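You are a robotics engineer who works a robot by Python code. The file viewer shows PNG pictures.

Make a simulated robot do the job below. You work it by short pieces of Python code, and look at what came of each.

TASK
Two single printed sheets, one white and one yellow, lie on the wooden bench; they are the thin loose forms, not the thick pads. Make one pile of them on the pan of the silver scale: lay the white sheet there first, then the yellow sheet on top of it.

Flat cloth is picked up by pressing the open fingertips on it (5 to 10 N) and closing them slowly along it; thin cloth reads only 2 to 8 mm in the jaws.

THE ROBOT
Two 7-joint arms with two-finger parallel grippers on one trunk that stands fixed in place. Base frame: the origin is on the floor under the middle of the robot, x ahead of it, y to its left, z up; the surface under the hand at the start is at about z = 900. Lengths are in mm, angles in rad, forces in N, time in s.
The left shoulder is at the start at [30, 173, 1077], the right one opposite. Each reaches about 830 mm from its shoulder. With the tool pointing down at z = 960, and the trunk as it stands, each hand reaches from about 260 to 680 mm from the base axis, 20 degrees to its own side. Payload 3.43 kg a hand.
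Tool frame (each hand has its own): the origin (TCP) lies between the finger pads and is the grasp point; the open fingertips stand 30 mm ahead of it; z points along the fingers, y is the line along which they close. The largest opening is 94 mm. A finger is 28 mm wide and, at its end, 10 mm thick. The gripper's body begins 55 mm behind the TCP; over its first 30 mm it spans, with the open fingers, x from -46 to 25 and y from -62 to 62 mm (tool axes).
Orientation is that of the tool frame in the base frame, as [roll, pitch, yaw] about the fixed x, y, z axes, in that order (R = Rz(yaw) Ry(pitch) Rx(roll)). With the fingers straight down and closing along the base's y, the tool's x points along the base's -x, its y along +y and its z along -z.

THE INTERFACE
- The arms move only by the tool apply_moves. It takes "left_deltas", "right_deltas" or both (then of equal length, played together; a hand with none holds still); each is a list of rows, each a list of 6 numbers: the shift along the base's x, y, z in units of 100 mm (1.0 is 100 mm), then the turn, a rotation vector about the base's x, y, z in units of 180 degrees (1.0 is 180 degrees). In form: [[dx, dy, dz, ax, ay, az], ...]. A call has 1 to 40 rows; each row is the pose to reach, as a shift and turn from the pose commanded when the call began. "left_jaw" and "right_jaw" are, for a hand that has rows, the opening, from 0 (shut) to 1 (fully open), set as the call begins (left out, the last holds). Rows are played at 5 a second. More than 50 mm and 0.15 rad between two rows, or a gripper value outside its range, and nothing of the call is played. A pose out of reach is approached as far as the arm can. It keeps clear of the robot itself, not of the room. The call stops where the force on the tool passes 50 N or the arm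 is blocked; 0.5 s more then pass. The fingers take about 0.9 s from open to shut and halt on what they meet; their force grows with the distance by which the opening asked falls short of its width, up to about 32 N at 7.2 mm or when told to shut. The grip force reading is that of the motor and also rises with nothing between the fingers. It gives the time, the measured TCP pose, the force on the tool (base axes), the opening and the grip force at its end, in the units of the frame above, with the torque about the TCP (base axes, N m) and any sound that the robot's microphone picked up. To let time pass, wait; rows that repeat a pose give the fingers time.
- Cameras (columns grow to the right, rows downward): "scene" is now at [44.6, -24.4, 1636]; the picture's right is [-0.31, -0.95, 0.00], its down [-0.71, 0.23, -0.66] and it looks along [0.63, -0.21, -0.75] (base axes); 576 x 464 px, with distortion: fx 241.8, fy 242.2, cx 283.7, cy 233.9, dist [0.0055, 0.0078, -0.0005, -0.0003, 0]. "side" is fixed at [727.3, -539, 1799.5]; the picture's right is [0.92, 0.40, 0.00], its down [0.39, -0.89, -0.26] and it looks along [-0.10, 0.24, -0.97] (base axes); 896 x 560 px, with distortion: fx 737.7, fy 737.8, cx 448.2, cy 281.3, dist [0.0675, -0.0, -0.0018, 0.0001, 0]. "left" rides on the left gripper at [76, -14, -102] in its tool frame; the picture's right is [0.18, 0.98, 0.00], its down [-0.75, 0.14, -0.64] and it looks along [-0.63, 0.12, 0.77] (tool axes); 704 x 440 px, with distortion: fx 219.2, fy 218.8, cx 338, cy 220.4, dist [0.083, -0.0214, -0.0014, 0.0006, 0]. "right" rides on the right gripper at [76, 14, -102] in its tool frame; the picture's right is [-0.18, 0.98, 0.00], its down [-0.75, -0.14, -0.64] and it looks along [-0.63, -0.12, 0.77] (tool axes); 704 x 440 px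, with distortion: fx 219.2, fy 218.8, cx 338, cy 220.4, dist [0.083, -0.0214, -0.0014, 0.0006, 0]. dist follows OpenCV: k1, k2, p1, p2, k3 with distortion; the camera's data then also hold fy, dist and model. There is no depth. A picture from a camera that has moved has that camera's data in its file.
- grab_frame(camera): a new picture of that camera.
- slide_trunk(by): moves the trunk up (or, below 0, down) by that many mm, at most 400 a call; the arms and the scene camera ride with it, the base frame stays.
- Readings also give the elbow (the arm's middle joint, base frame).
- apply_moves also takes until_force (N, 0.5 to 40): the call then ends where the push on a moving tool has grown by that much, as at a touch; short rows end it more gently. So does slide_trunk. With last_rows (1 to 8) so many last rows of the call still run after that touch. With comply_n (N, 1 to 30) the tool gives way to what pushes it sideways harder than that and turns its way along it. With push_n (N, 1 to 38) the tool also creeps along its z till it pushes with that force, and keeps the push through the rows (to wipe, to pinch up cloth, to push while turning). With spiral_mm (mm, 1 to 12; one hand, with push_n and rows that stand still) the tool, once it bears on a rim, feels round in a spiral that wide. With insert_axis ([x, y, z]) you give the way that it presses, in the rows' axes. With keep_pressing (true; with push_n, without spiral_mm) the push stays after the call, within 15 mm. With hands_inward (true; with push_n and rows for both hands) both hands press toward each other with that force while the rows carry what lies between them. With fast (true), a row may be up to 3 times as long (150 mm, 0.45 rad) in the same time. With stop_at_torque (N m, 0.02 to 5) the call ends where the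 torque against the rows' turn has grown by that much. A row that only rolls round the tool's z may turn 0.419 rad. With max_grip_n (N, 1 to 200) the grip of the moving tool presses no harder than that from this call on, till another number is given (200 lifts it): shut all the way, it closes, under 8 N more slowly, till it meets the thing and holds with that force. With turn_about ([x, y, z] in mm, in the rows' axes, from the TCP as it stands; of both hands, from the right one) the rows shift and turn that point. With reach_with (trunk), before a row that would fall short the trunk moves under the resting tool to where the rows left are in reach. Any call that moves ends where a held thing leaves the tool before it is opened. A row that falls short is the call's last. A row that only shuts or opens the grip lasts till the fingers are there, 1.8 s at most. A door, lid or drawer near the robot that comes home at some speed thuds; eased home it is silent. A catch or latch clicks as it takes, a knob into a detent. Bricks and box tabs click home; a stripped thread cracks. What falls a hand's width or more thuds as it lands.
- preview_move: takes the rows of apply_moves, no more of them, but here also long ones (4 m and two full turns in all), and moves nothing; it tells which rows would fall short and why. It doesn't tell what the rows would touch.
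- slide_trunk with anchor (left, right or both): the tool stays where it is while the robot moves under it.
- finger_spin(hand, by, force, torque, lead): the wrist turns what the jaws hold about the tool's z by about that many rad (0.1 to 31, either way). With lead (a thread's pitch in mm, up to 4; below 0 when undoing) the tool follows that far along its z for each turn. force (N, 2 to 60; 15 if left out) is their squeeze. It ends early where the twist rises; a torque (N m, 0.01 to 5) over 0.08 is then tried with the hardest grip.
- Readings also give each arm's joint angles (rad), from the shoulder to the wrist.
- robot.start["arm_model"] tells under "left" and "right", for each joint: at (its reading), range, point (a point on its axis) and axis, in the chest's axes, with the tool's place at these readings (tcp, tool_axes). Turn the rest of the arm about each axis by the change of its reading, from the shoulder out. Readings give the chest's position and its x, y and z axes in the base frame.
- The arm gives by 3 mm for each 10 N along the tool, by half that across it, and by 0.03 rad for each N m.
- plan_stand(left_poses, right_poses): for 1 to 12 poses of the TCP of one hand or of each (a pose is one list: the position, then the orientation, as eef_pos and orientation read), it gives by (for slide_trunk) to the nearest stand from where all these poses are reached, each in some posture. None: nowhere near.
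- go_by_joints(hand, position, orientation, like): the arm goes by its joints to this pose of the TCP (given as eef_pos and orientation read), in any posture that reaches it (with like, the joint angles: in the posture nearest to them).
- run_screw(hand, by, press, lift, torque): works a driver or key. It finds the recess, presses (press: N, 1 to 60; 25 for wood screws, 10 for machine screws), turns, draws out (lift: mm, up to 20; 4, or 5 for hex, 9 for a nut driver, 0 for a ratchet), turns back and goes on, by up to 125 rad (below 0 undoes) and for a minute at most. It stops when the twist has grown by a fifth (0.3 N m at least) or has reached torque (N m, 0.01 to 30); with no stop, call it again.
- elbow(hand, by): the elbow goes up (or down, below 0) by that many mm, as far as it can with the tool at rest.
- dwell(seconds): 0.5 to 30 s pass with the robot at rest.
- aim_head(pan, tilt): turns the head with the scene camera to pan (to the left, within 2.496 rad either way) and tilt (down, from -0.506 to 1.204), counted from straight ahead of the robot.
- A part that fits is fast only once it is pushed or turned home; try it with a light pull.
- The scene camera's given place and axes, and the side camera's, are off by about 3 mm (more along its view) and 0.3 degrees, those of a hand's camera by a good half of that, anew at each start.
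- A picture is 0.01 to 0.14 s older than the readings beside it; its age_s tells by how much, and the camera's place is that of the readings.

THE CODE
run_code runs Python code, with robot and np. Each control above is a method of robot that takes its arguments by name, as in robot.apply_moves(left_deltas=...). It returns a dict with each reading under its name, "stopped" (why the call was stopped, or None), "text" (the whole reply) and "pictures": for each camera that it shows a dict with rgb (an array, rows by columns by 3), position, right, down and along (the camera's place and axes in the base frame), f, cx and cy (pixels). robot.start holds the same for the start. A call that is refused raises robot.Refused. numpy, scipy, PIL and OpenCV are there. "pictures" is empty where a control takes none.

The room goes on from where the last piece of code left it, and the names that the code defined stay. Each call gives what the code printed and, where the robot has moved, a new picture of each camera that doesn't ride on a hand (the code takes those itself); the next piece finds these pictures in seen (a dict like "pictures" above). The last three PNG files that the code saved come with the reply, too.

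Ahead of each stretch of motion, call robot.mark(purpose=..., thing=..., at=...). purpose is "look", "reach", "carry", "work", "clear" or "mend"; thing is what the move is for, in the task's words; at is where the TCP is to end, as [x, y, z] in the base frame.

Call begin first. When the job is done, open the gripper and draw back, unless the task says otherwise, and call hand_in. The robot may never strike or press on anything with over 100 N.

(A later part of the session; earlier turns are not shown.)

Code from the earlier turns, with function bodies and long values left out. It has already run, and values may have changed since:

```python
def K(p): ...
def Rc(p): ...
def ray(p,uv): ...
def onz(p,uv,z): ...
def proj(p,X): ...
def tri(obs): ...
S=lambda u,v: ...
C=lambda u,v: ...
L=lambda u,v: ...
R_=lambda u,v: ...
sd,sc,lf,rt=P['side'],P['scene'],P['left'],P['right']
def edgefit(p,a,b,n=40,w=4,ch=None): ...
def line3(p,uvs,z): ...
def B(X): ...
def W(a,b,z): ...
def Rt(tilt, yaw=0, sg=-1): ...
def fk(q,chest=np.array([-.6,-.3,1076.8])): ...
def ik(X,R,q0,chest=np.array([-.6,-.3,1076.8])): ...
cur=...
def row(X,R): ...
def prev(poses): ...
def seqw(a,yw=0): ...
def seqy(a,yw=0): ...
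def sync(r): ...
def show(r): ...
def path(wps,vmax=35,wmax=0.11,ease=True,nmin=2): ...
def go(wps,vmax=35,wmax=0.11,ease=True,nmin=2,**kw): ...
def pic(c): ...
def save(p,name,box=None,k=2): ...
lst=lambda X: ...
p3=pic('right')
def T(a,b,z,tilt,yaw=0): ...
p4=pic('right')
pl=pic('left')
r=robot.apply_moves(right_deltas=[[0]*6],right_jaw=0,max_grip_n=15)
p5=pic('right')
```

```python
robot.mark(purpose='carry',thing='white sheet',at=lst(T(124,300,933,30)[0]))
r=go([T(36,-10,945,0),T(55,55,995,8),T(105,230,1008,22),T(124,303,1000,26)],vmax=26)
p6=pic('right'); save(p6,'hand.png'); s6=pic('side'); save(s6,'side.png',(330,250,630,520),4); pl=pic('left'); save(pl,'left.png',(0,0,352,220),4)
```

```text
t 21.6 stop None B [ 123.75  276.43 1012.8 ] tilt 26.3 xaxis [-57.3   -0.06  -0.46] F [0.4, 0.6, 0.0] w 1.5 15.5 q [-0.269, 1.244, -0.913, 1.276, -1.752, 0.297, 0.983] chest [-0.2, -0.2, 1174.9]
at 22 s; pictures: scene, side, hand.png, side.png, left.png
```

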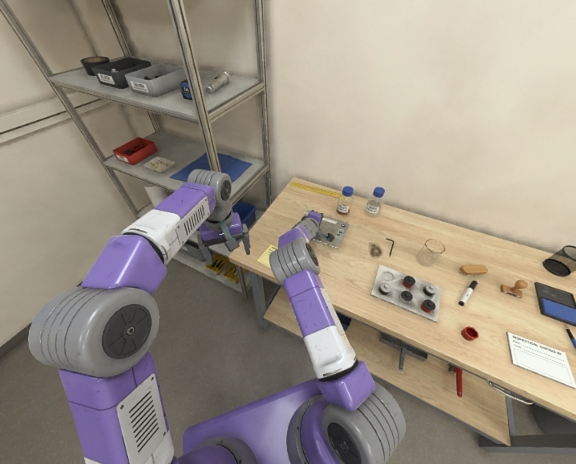

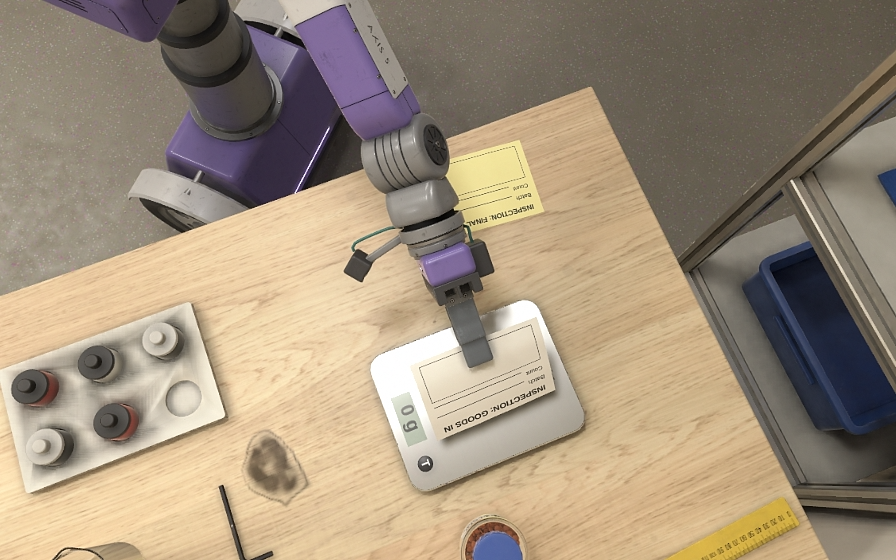

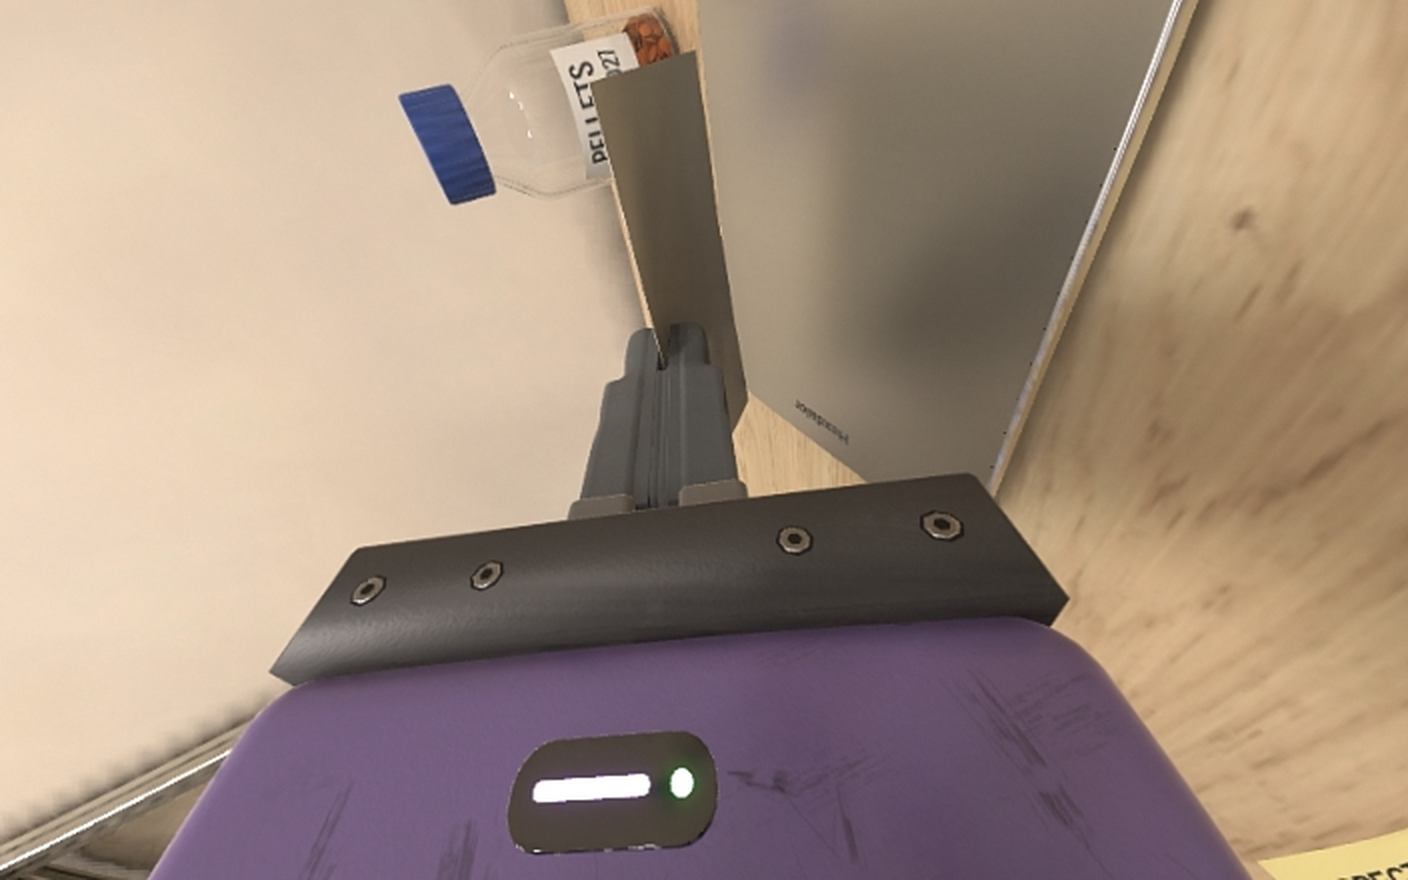

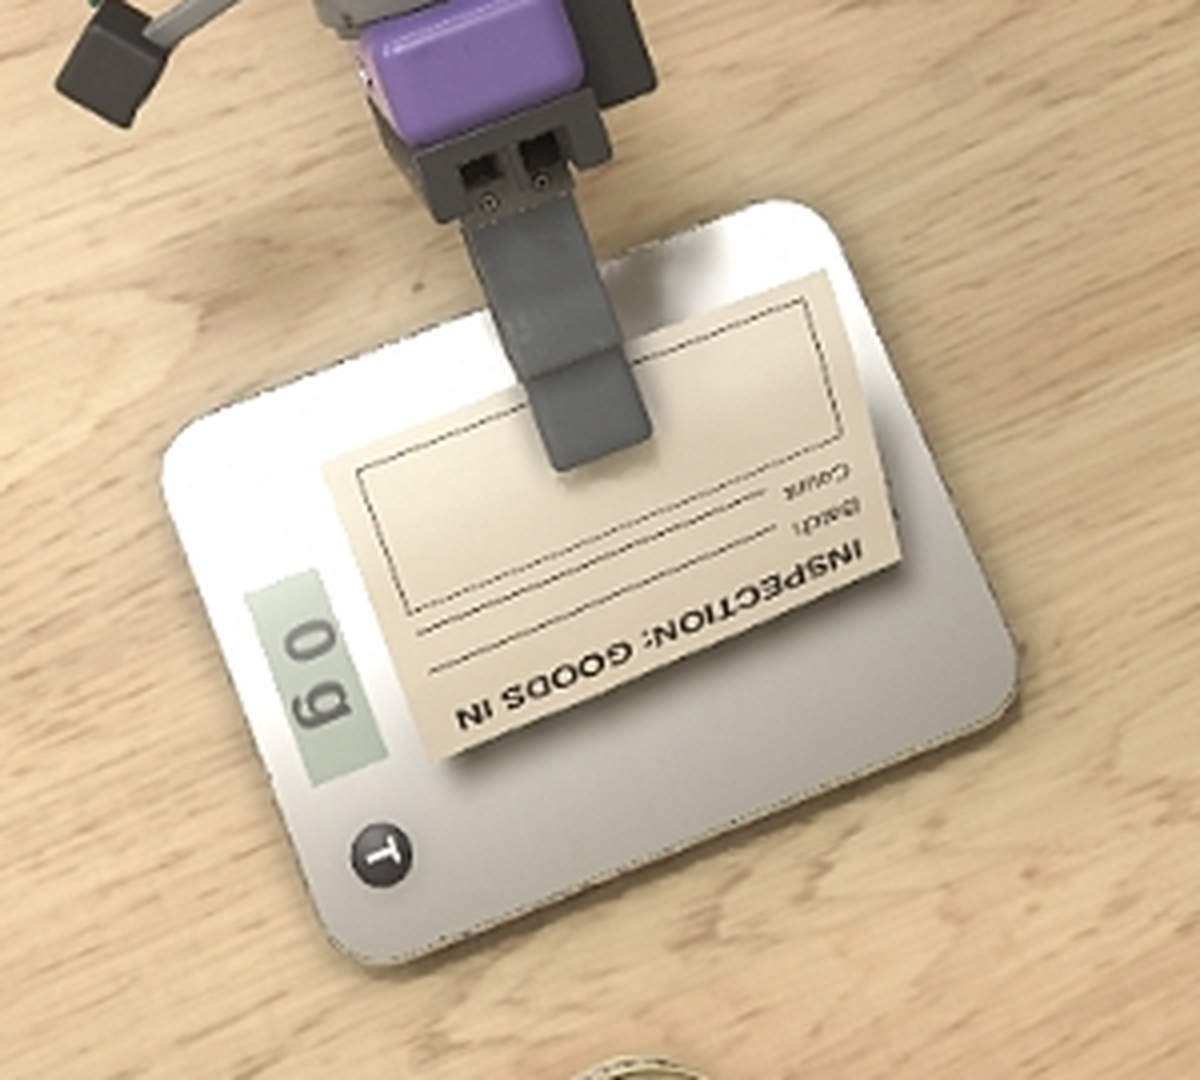

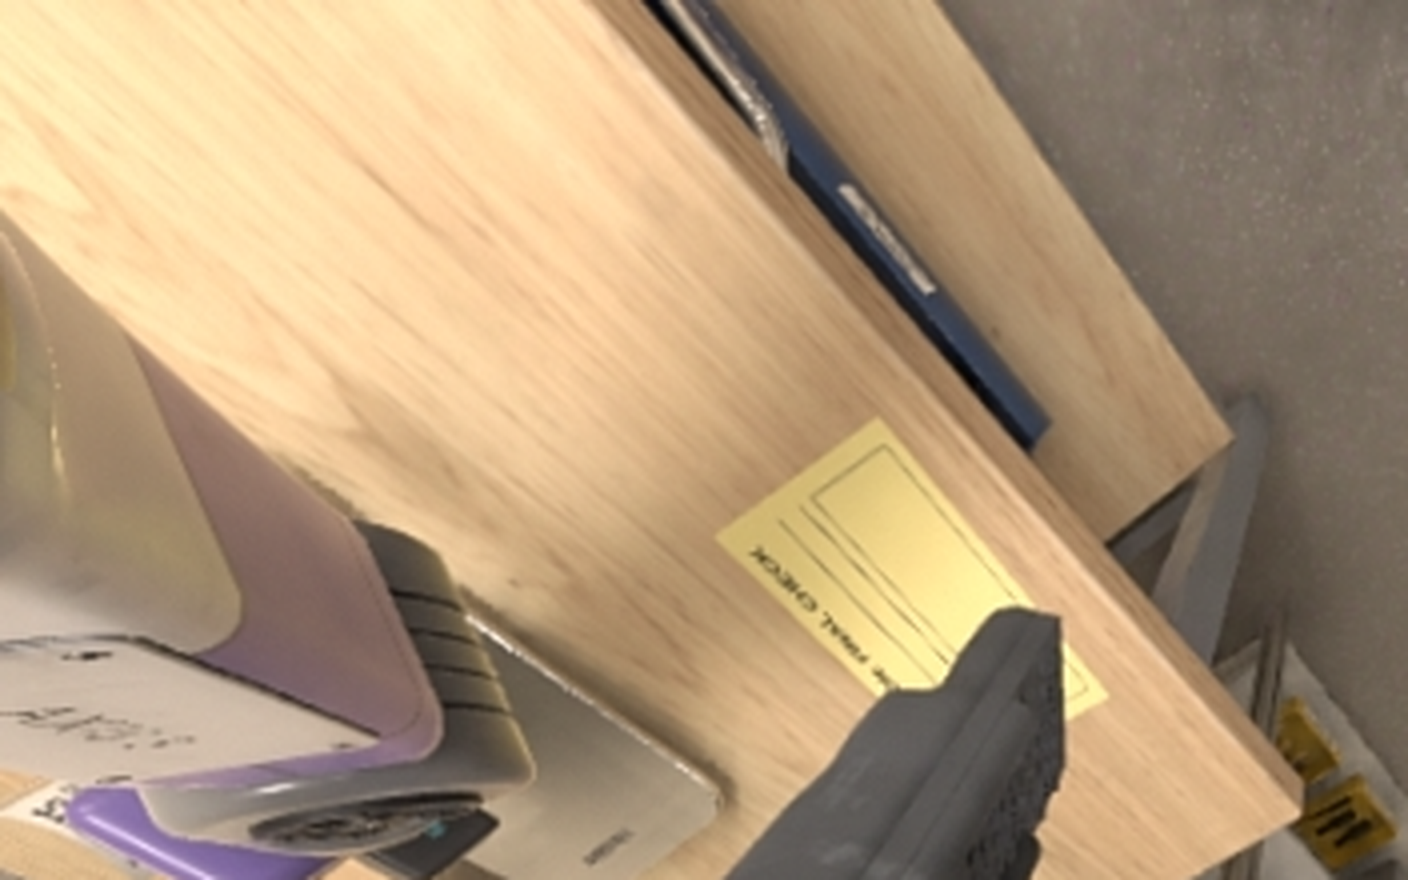

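```python
S4=lambda u,v:((u+.5)/4-.5+330,(v+.5)/4-.5+250)
L4=lambda u,v:((u+.5)/4-.5,(v+.5)/4-.5)
def sadj(p):
    q=dict(p);q['position']=np.array(p['position'])+[0,1.5,0];return q
s6a=sadj(s6)
for nm,a,b in [('farR',(436,762),(695,52)),('nearR',(322,461),(591,83)),('farL',(902,561),(748,398)),('nearL',(826,268),None)]:
    if b: X,res=tri([(s6a,S4(*a)),(p6,S(*b))]); print(nm,B(X),res)
X,res=tri([(sadj(sd),S(1092,728)),(p6,S(820,421)),(pl,L4(607,848))]);print('logo',B(X),res)
for z in (914,917,920): print(z,[B(onz(p6,S(*uv),z)) for uv in [(1185,10),(1095,240),(1003,470)]])
for uv in [(975,474),(1069,598),(357,549),(272,673)]:
    R=cur['R'];o=R.T@(p6['position']-cur['X']);d=R.T@ray(p6,S(*uv));print(o+d*(25-o[0])/d[0])
```

```text
farR [ 51.1  363.7  946.17] [array([-2.3,  0.9]), array([0.6, 5.4])]
nearR [  51.03  282.41 1011.47] [array([-2.2,  0.9]), array([2.1, 8.8])]
farL [198.44 360.68 940.13] [array([-0.9,  1.4]), array([0.4, 1.6])]
logo [204.71 326.11 917.23] [array([-1. ,  0.7]), array([1.1, 0.5]), array([0.1, 0.6])]
914 [array([ 60.84, 241.47, 914.  ]), array([ 99.94, 241.29, 914.  ]), array([175.57, 241.09, 914.  ])]
917 [array([ 60.54, 240.03, 917.  ]), array([ 98.75, 239.86, 917.  ]), array([172.63, 239.66, 917.  ])]
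920 [array([ 60.24, 238.59, 920.  ]), array([ 97.55, 238.42, 920.  ]), array([169.69, 238.23, 920.  ])]
[ 25.   47.  -55.8]
[ 25.    46.76 -74.44]
[ 25.   -49.47 -54.26]
[ 25.   -49.34 -73.68]
at 22 s; pictures: none, as the robot has not moved
```

```python
robot.mark(purpose='carry',thing='white sheet',at=lst(T(124,301,934,24)[0]))
r=go([T(124,316,970,21),T(124,307,952,22),T(124,301,934,24)],vmax=8)
p7=pic('right'); save(p7,'hand.png'); s7=pic('side'); save(s7,'side.png',(330,250,630,520),4)
```

```text
t 24.2 stop None B [123.89 273.32 946.4 ] tilt 24.4 xaxis [-57.3   -0.    -0.06] F [-0.4, 0.1, 0.2] w 1.5 15.2 q [-0.204, 1.398, -0.888, 1.206, -1.902, 0.38, 1.211] chest [-0.1, 0.8, 1177.8]
at 24 s; pictures: scene, side, hand.png, side.png
```

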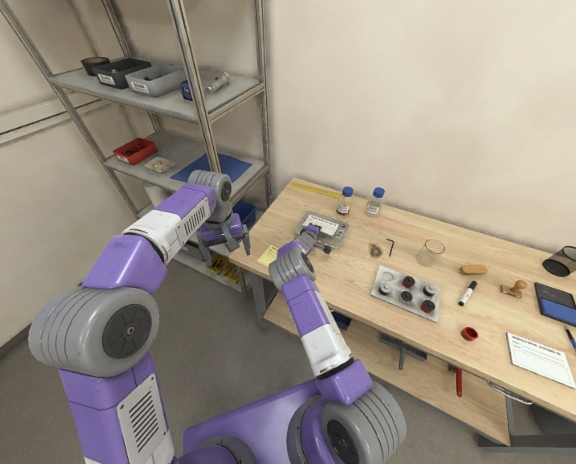

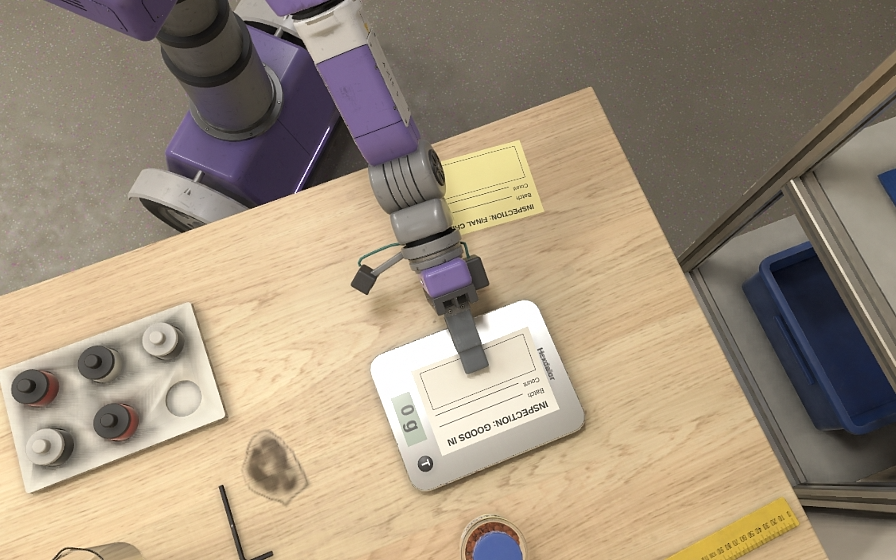

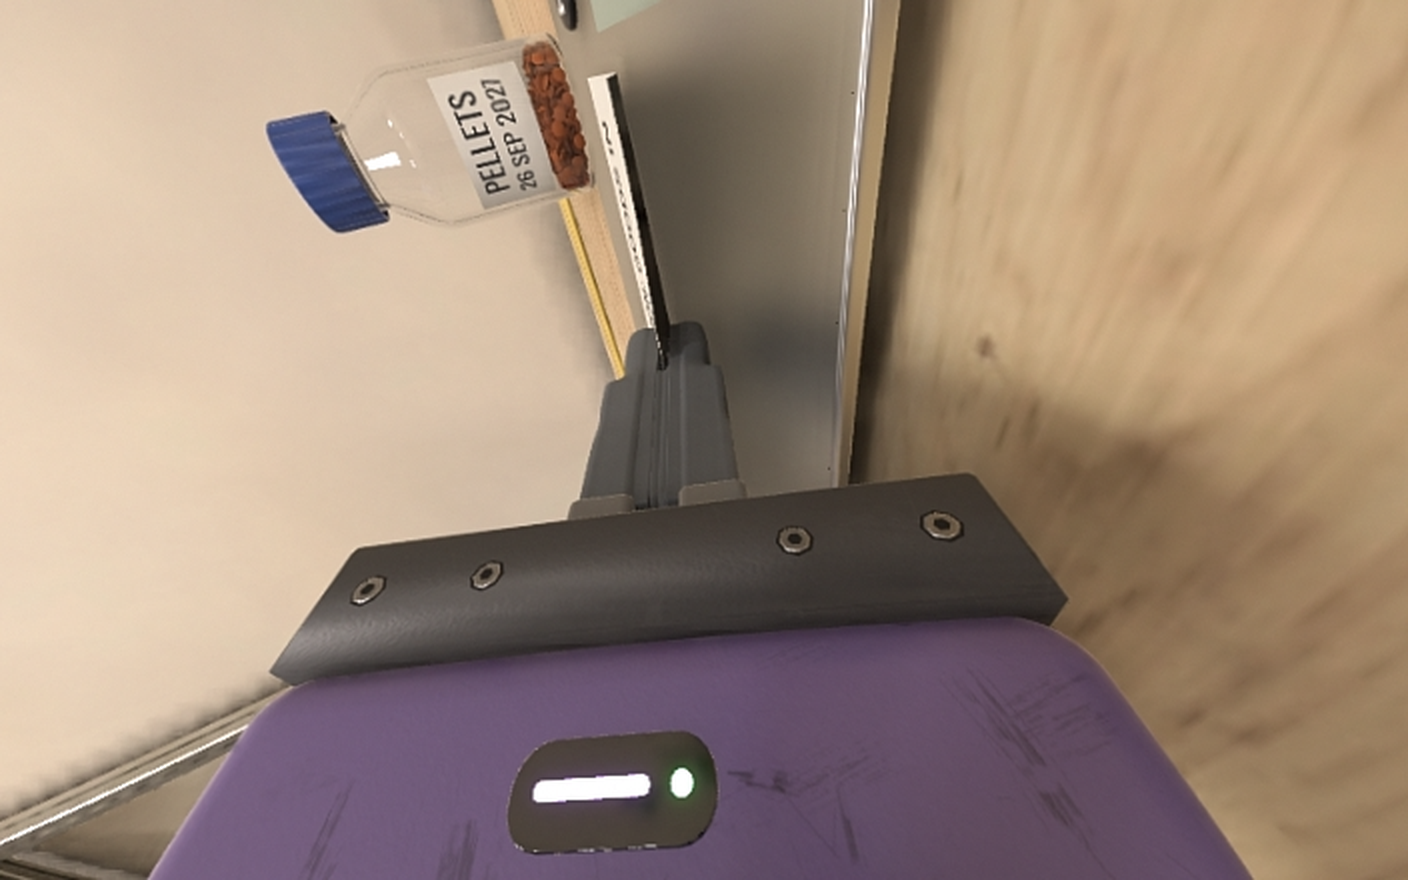

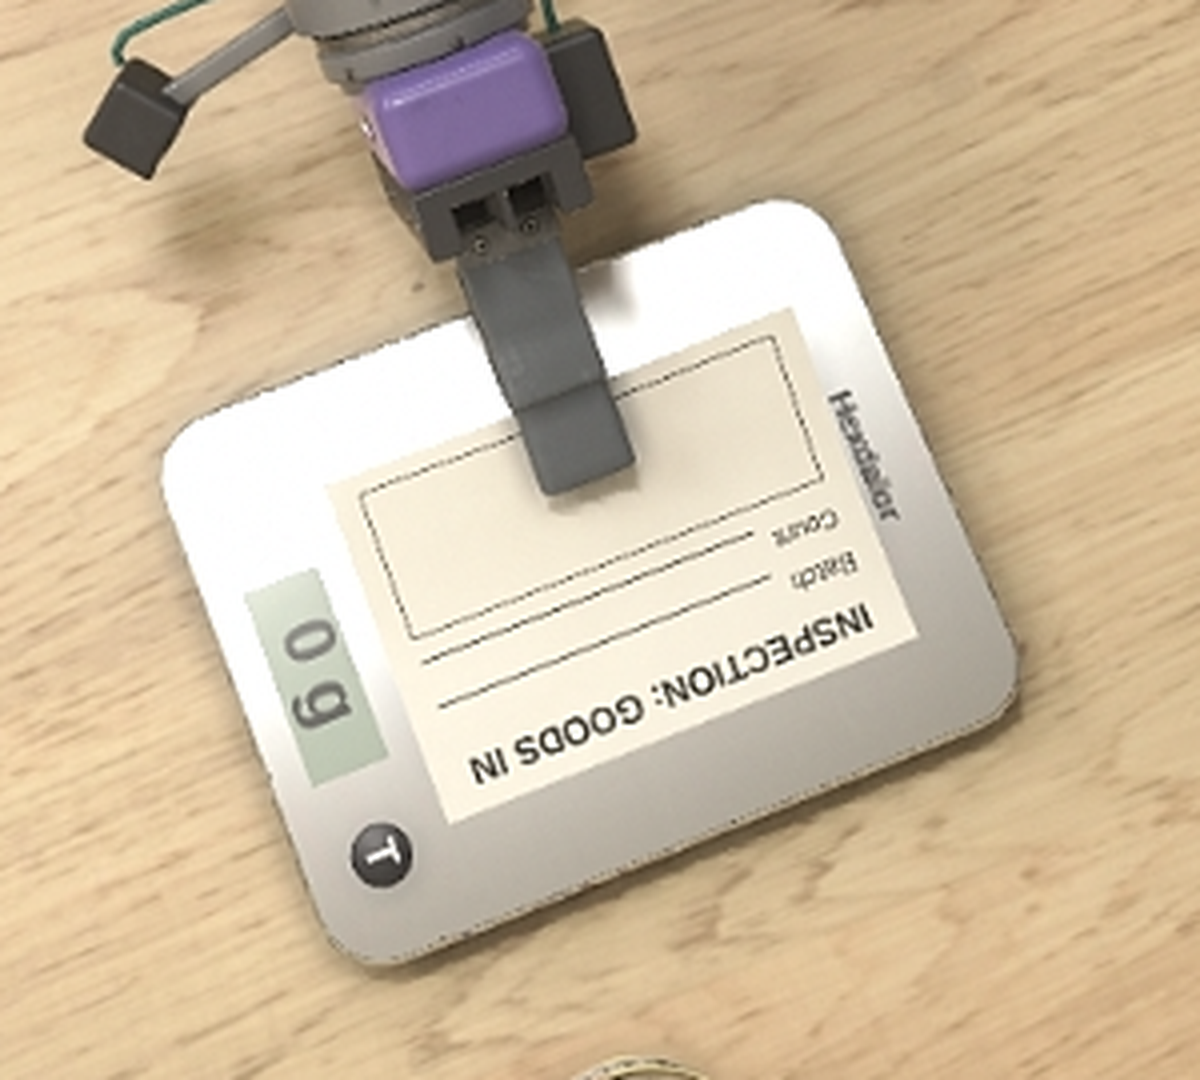

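```python
robot.mark(purpose='clear',thing='white sheet',at=lst(T(124,258,936,42)[0]))
r=robot.apply_moves(right_deltas=[[0]*6],right_jaw=0.135); show(r)
r=go([T(124,295,933.5,35),T(124,278,933,40),T(124,258,936,42)],vmax=9,wmax=0.08)
p8=pic('right'); save(p8,'hand.png'); s8=pic('side'); save(s8,'side.png',(330,250,630,520),4)
```

```text
t 24.9 stop None B [123.96 273.25 946.4 ] tilt 24.4 xaxis [-57.3   -0.    -0.06] F [0.4, 0.1, -0.2] w 12.9 0.0 q [-0.204, 1.398, -0.888, 1.206, -1.902, 0.38, 1.211] chest [-0.1, 0.8, 1177.8]
t 27.0 stop None B [123.65 236.98 955.1 ] tilt 42.2 xaxis [-57.3   -0.23  -0.4 ] F [0.1, 0.6, 0.1] w 12.9 0.1 q [-0.157, 1.147, -0.644, 1.307, -1.347, 0.298, 0.412] chest [-0.1, 0.9, 1177.8]
at 27 s; pictures: scene, side, hand.png, side.png
```

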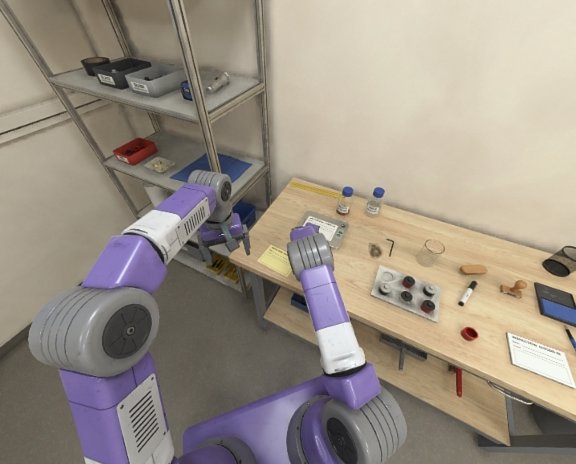

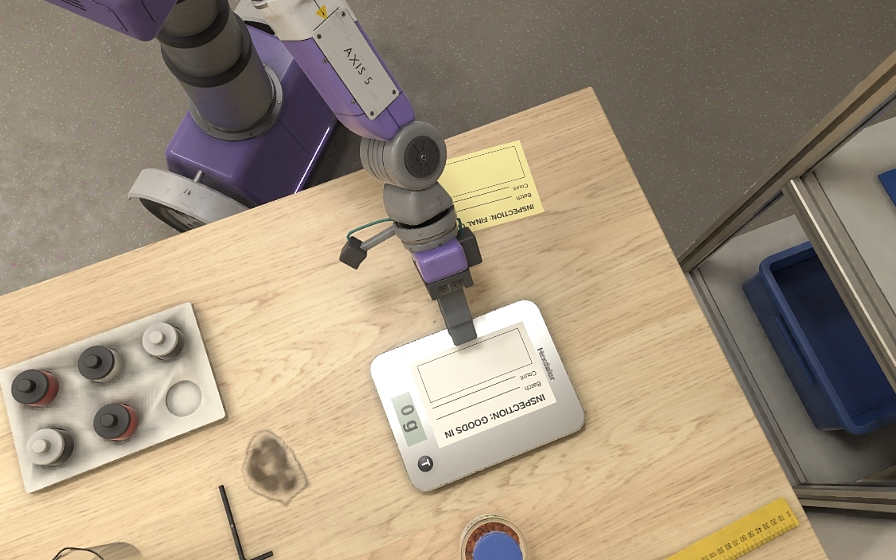

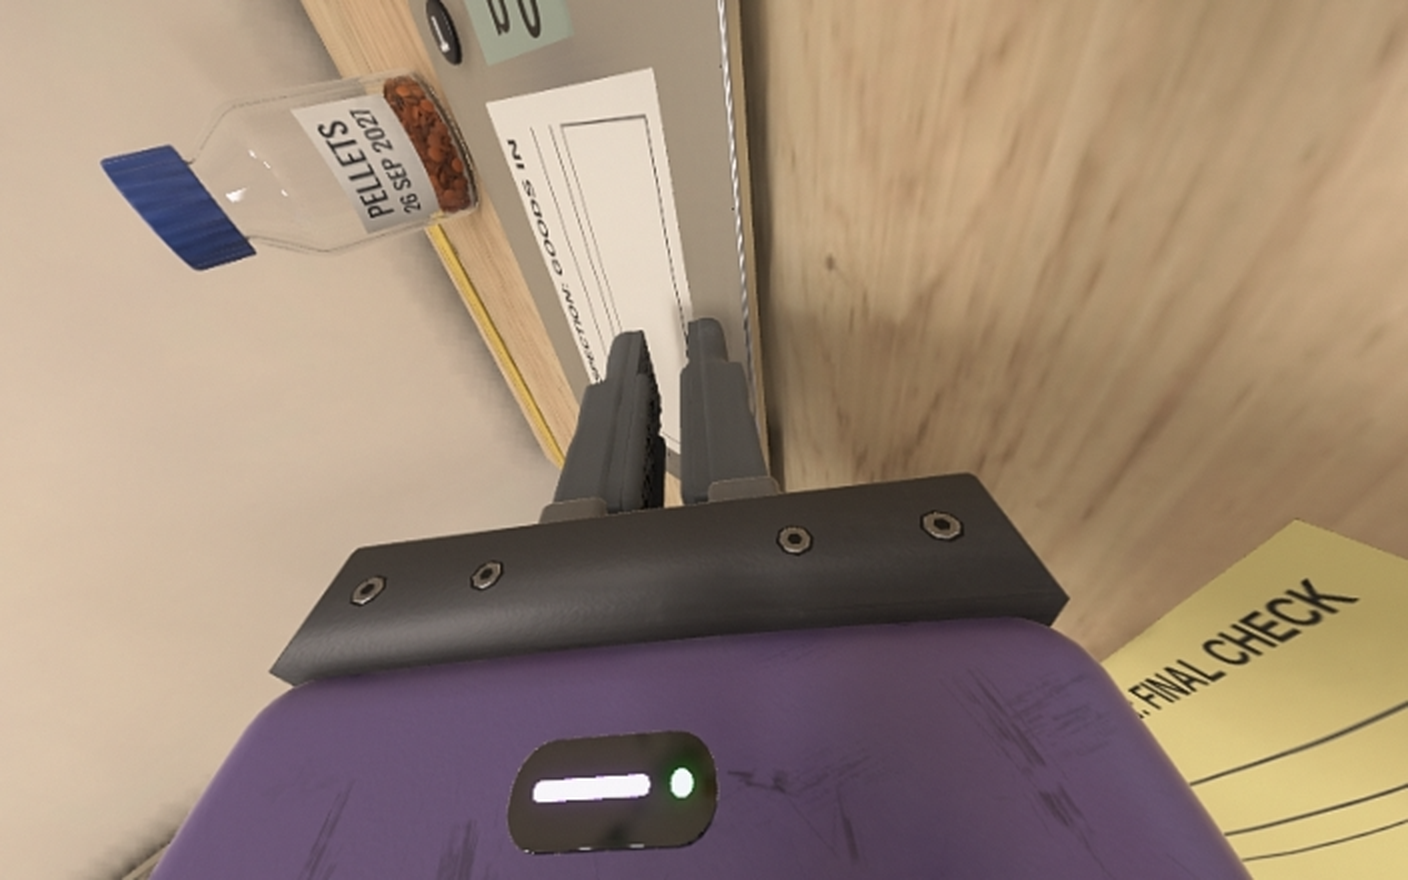

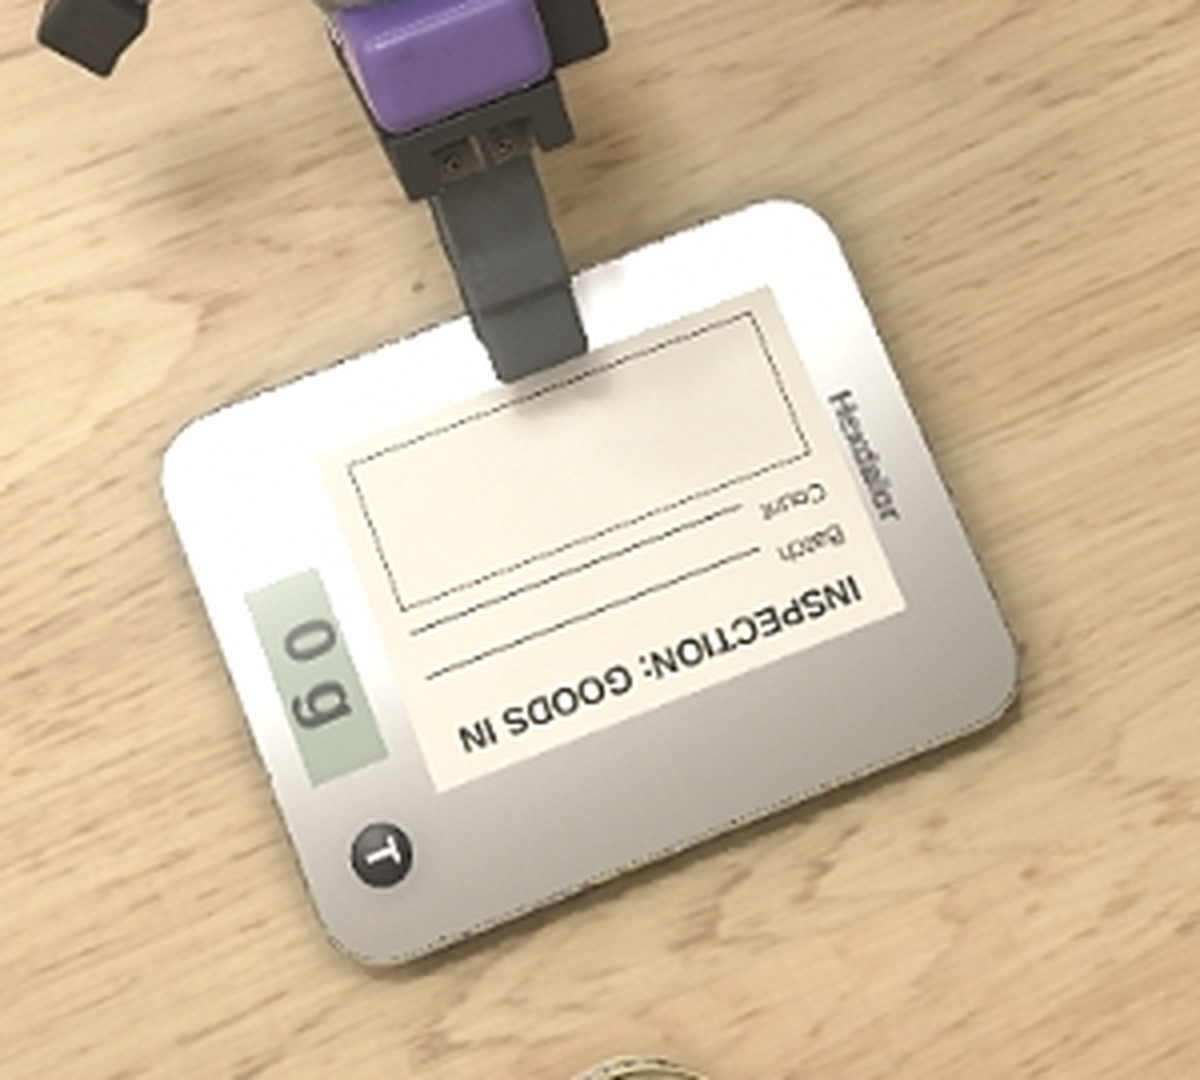

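```python
s8a=sadj(s8)
for nm,a,b in [('farR',(440,793),(486,102)),('nearR',(316,456),(653,68))]:
    X,res=tri([(s8a,S4(*a)),(p8,S(*b))]); print(nm,B(X),res)
WH=np.array([B(onz(s8a,S4(*a),917.5)) for a in [(440,793),(906,607),(771,285),(316,456)]]);print(WH,WH.mean(0))
print([B(onz(s8a,S4(*a),917.5)) for a in [(452,824),(918,636)]])
print([B(onz(p8,S(*a),917.5)) for a in [(653,68),(672,190),(692,315)]])
save(p8,'hand.png',(290,120,400,240),10)
for a in (60,100,130,160,200):
    print(a,end=' ');prev([T(150,215,950,58),T(205,120,945,85,-4),T(214.5,99,901,90,-5.5),T(a,33,900,90),T(a,31,918,88),T(a,-12,942,55),T(a,-56,930,22),T(a,-56,903,3),T(a,-13,900,0),T(a,-10,945,0),T(a,55,995,8),T(122,230,1008,22),T(124,316,970,21)])
```

```text
farR [ 49.36 370.96 919.59] [array([-2.1,  0.8]), array([1.6, 4.2])]
nearR [ 50.64 265.86 919.29] [array([-1.8,  0.7]), array([1. , 6.1])]
[[ 51.93 370.88 917.5 ]
 [199.67 371.19 917.5 ]
 [200.48 267.21 917.5 ]
 [ 52.95 265.56 917.5 ]] [126.26 318.71 917.5 ]
[array([ 52.01, 380.3 , 917.5 ]), array([199.55, 380.22, 917.5 ])]
[array([ 48.36, 268.01, 917.5 ]), array([ 75.41, 268.71, 917.5 ]), array([115.26, 269.59, 917.5 ])]
60 every row is in reach
100 every row is in reach
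130 every row is in reach
160 every row is in reach
200 every row is in reach
at 27 s; pictures: scene, side, hand.png
```

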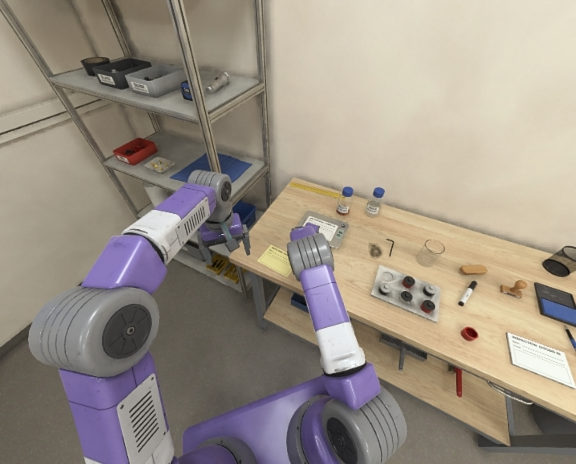

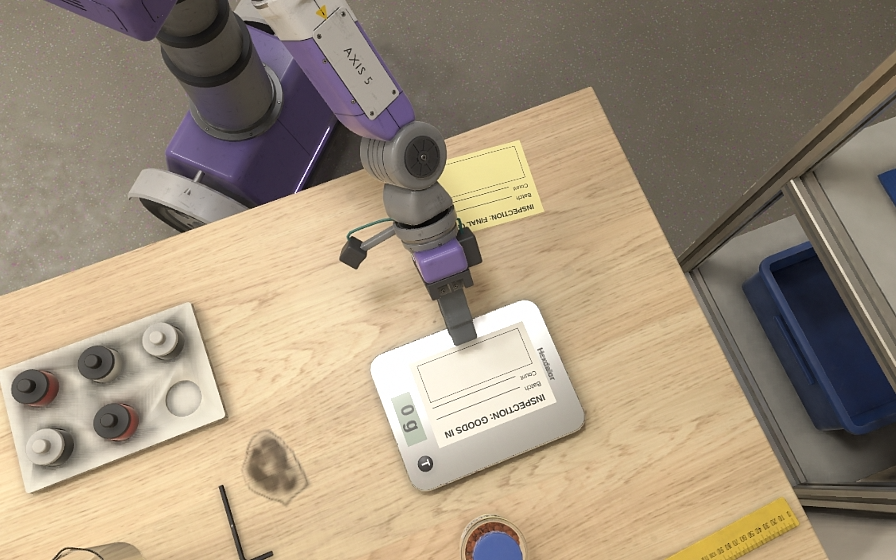

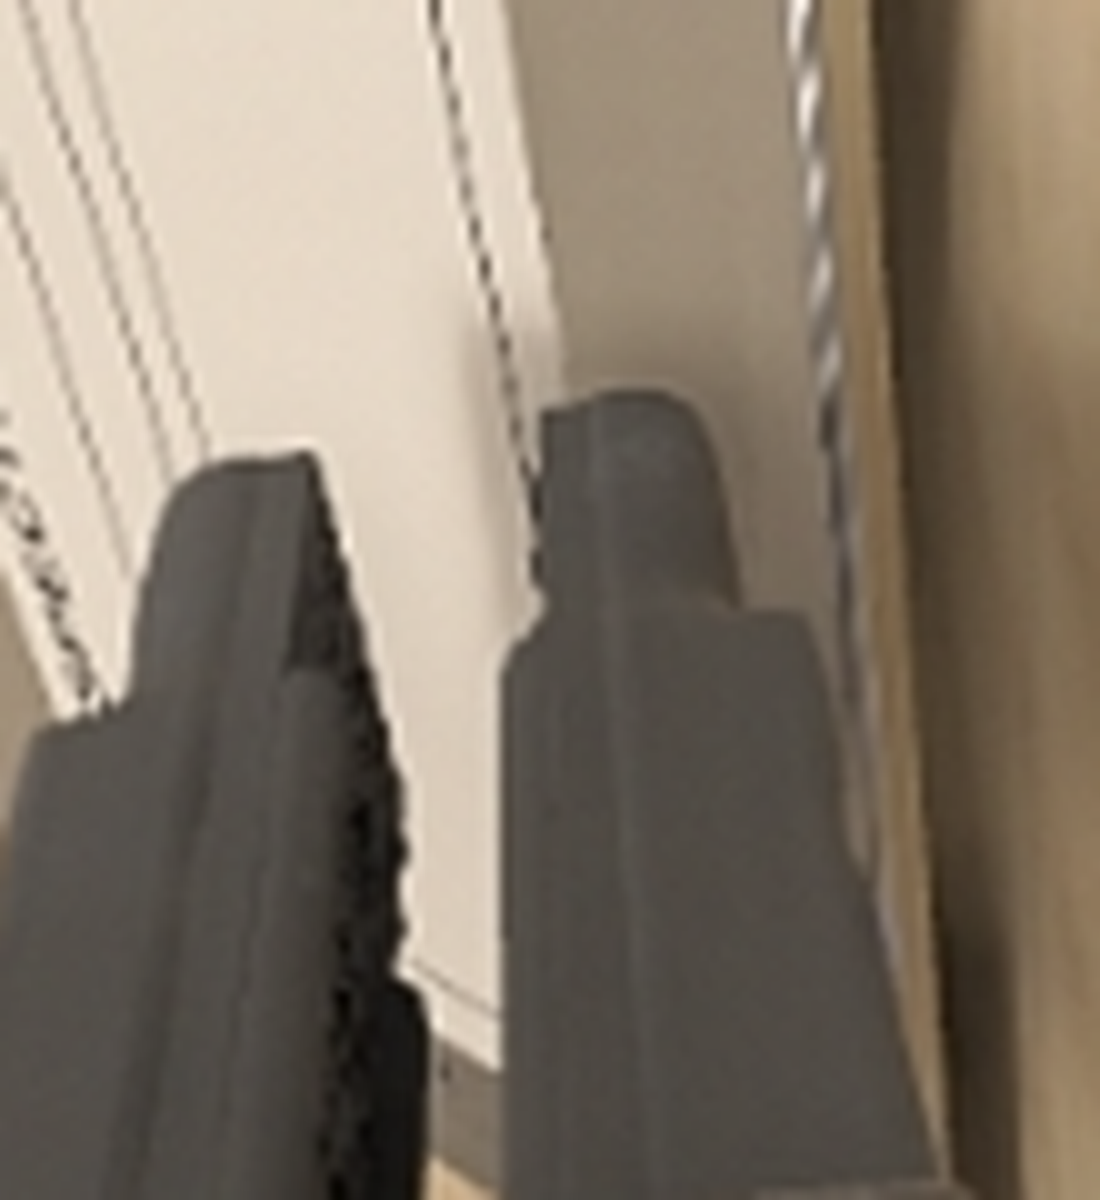

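```python
robot.mark(purpose='reach',thing='yellow sheet',at=lst(T(215,99,901,90,-5.5)[0]))
r=go([T(145,218,955,57),T(205,118,942,85,-4),T(215,99,909,90,-5.5)],vmax=30,wmax=0.12,right_jaw=0.25)
r=go([T(215,99,895,90,-5.5)],vmax=2,ease=False,until_force=3)
p9=pic('right'); save(p9,'hand.png')
```

```text
t 29.4 stop None B [214.48  98.5  937.6 ] tilt 90.2 xaxis [-57.    -5.84  -0.17] F [-0.7, 0.7, -0.1] w 23.8 0.1 q [0.124, 1.222, 0.147, 0.812, -0.531, 1.143, -0.529] chest [-0.2, 0.7, 1177.8]
t 31.3 stop stopped in row 7 (right hand): the force on the tool changed by as much as was asked; the commanded pose now lies on the row's line, as far along as the tool got B [215.05  98.64 931.3 ] tilt 90.2 xaxis [-57.01  -5.78  -0.29] F [0.7, -0.2, 0.0] w 23.8 0.0 q [0.126, 1.239, 0.143, 0.798, -0.532, 1.136, -0.532] chest [-0.3, 0.9, 1177.7]
at 31 s; pictures: scene, side, hand.png
```

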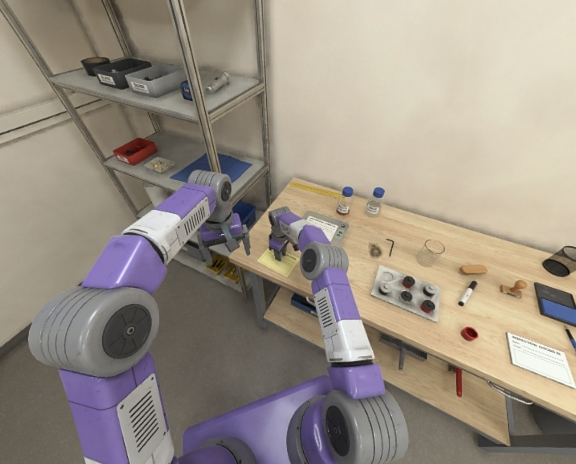

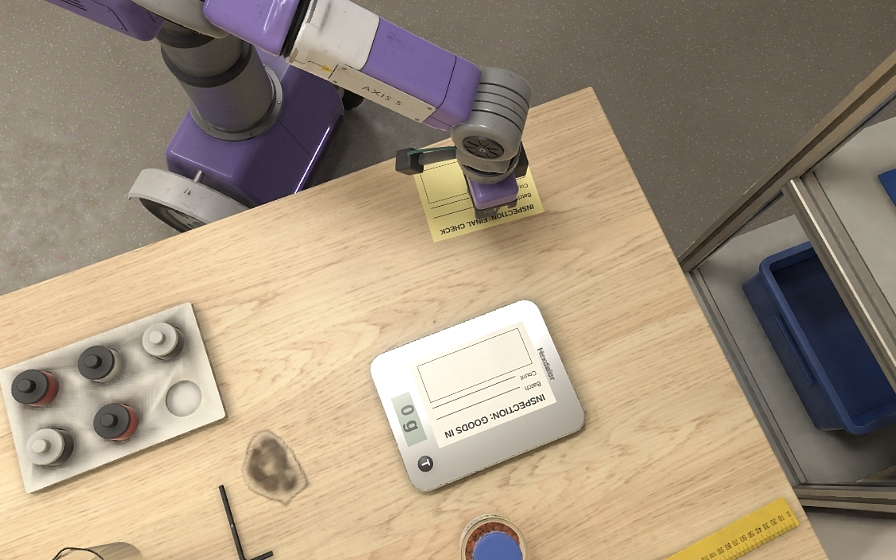

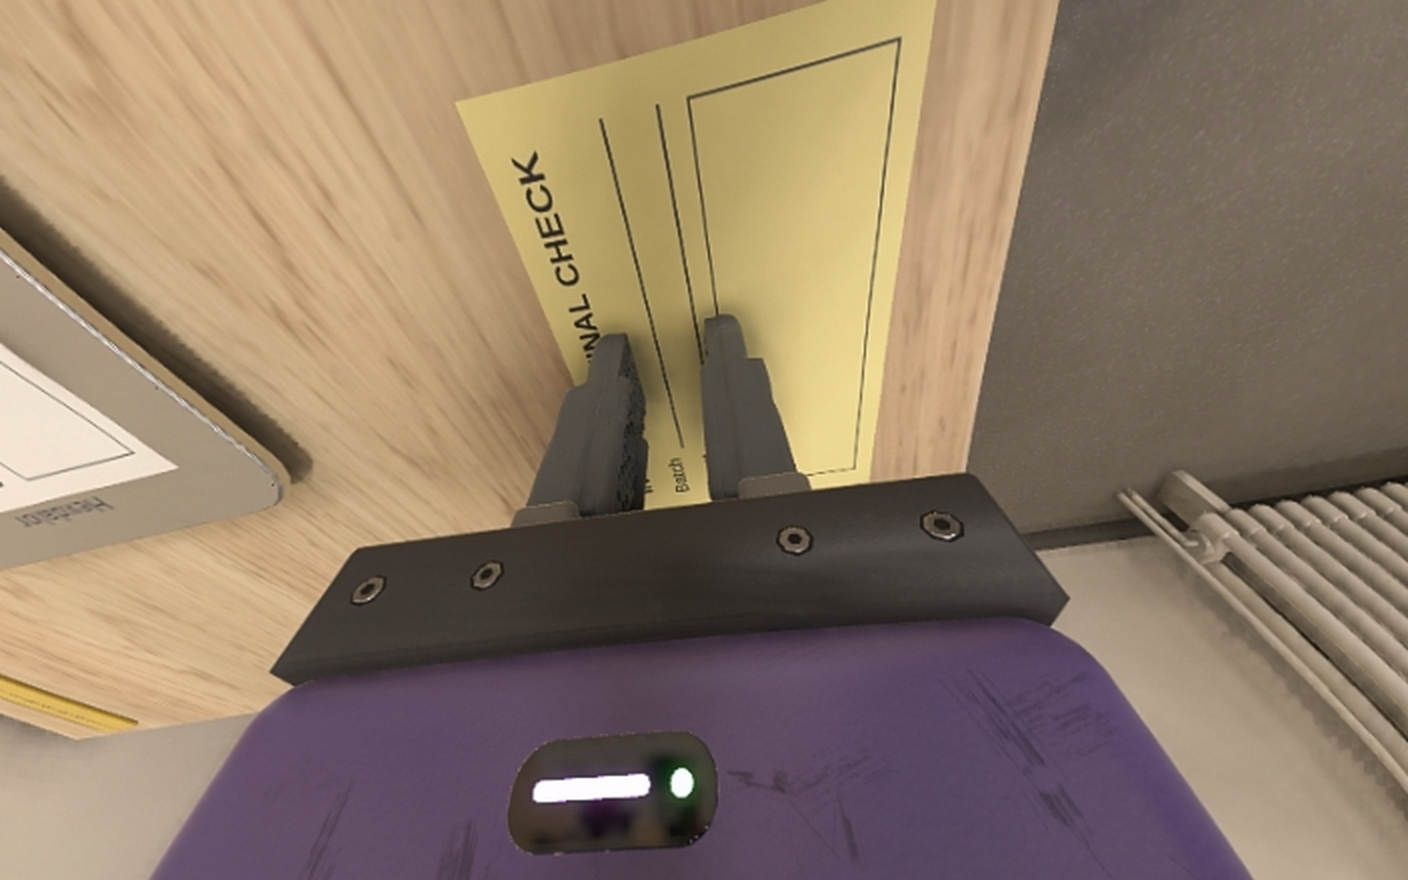

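```python
robot.mark(purpose='work',thing='yellow sheet',at=lst(W(115,32,931)))
r=go([(W(115,32,cur['X'][2]),Rt(90,0))],vmax=7,push_n=4)
p10=pic('right'); save(p10,'hand.png')
```

```text
t 35.6 stop None B [115.57  32.76 930.7 ] tilt 90.0 xaxis [-57.3   -0.18   0.11] F [0.7, 0.6, 3.6] w 23.8 0.0 q [0.187, 0.859, 0.079, 1.587, -0.62, 0.75, -0.449] chest [-0.3, 1.0, 1177.8]
at 36 s; pictures: scene, side, hand.png
```

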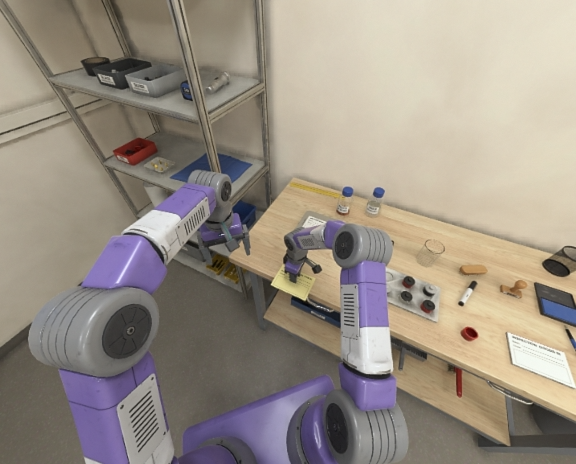

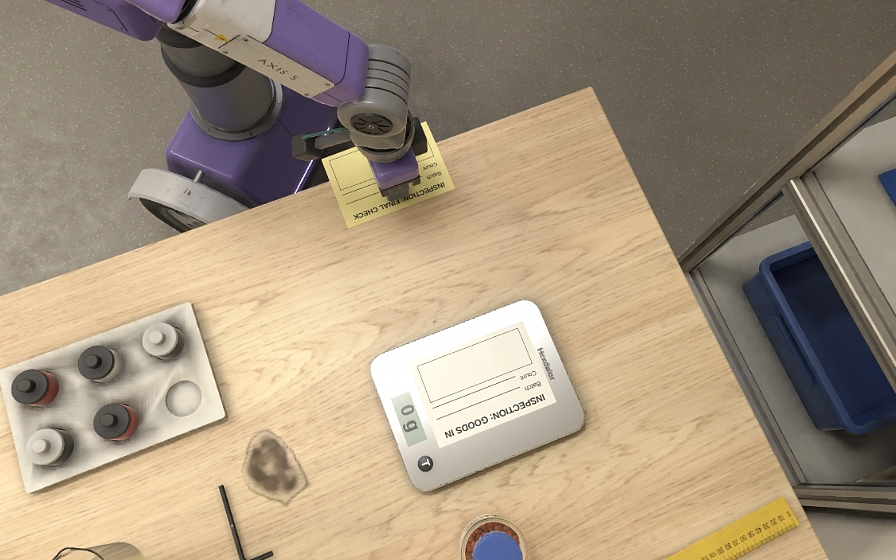

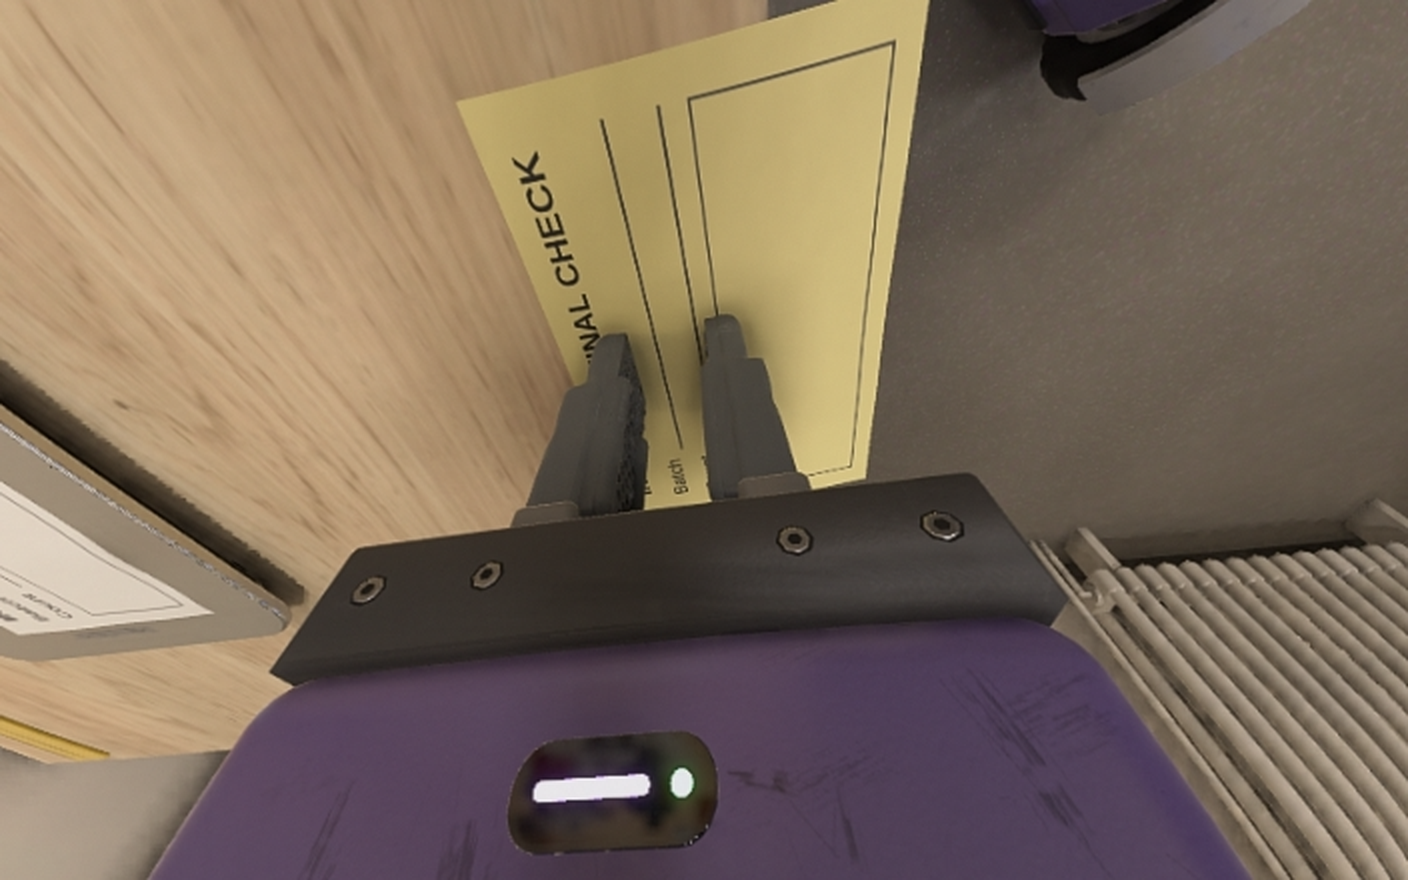

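```python
a=115
robot.mark(purpose='reach',thing='yellow sheet',at=lst(T(a,-12,900.5,0)[0]))
r=go([T(a,31,918,88),T(a,-12,942,55),T(a,-56,930,22),T(a,-58,902,3),T(a,-47,899,0),T(a,-12,900.5,0)],vmax=18,wmax=0.12)
p11=pic('right'); save(p11,'hand.png'); s11=pic('side'); save(s11,'side.png',(240,40,540,280),4)
```

```text
t 39.5 stop None B [115.95 -42.62 899.8 ] tilt -0.2 xaxis [-57.3   -0.35   0.23] F [-0.4, 0.1, -0.1] w 23.8 0.0 q [-0.909, 1.773, -0.644, 1.885, -1.562, 1.129, 1.772] chest [-0.1, 0.8, 1177.5]
at 40 s; pictures: scene, side, hand.png, side.png
```

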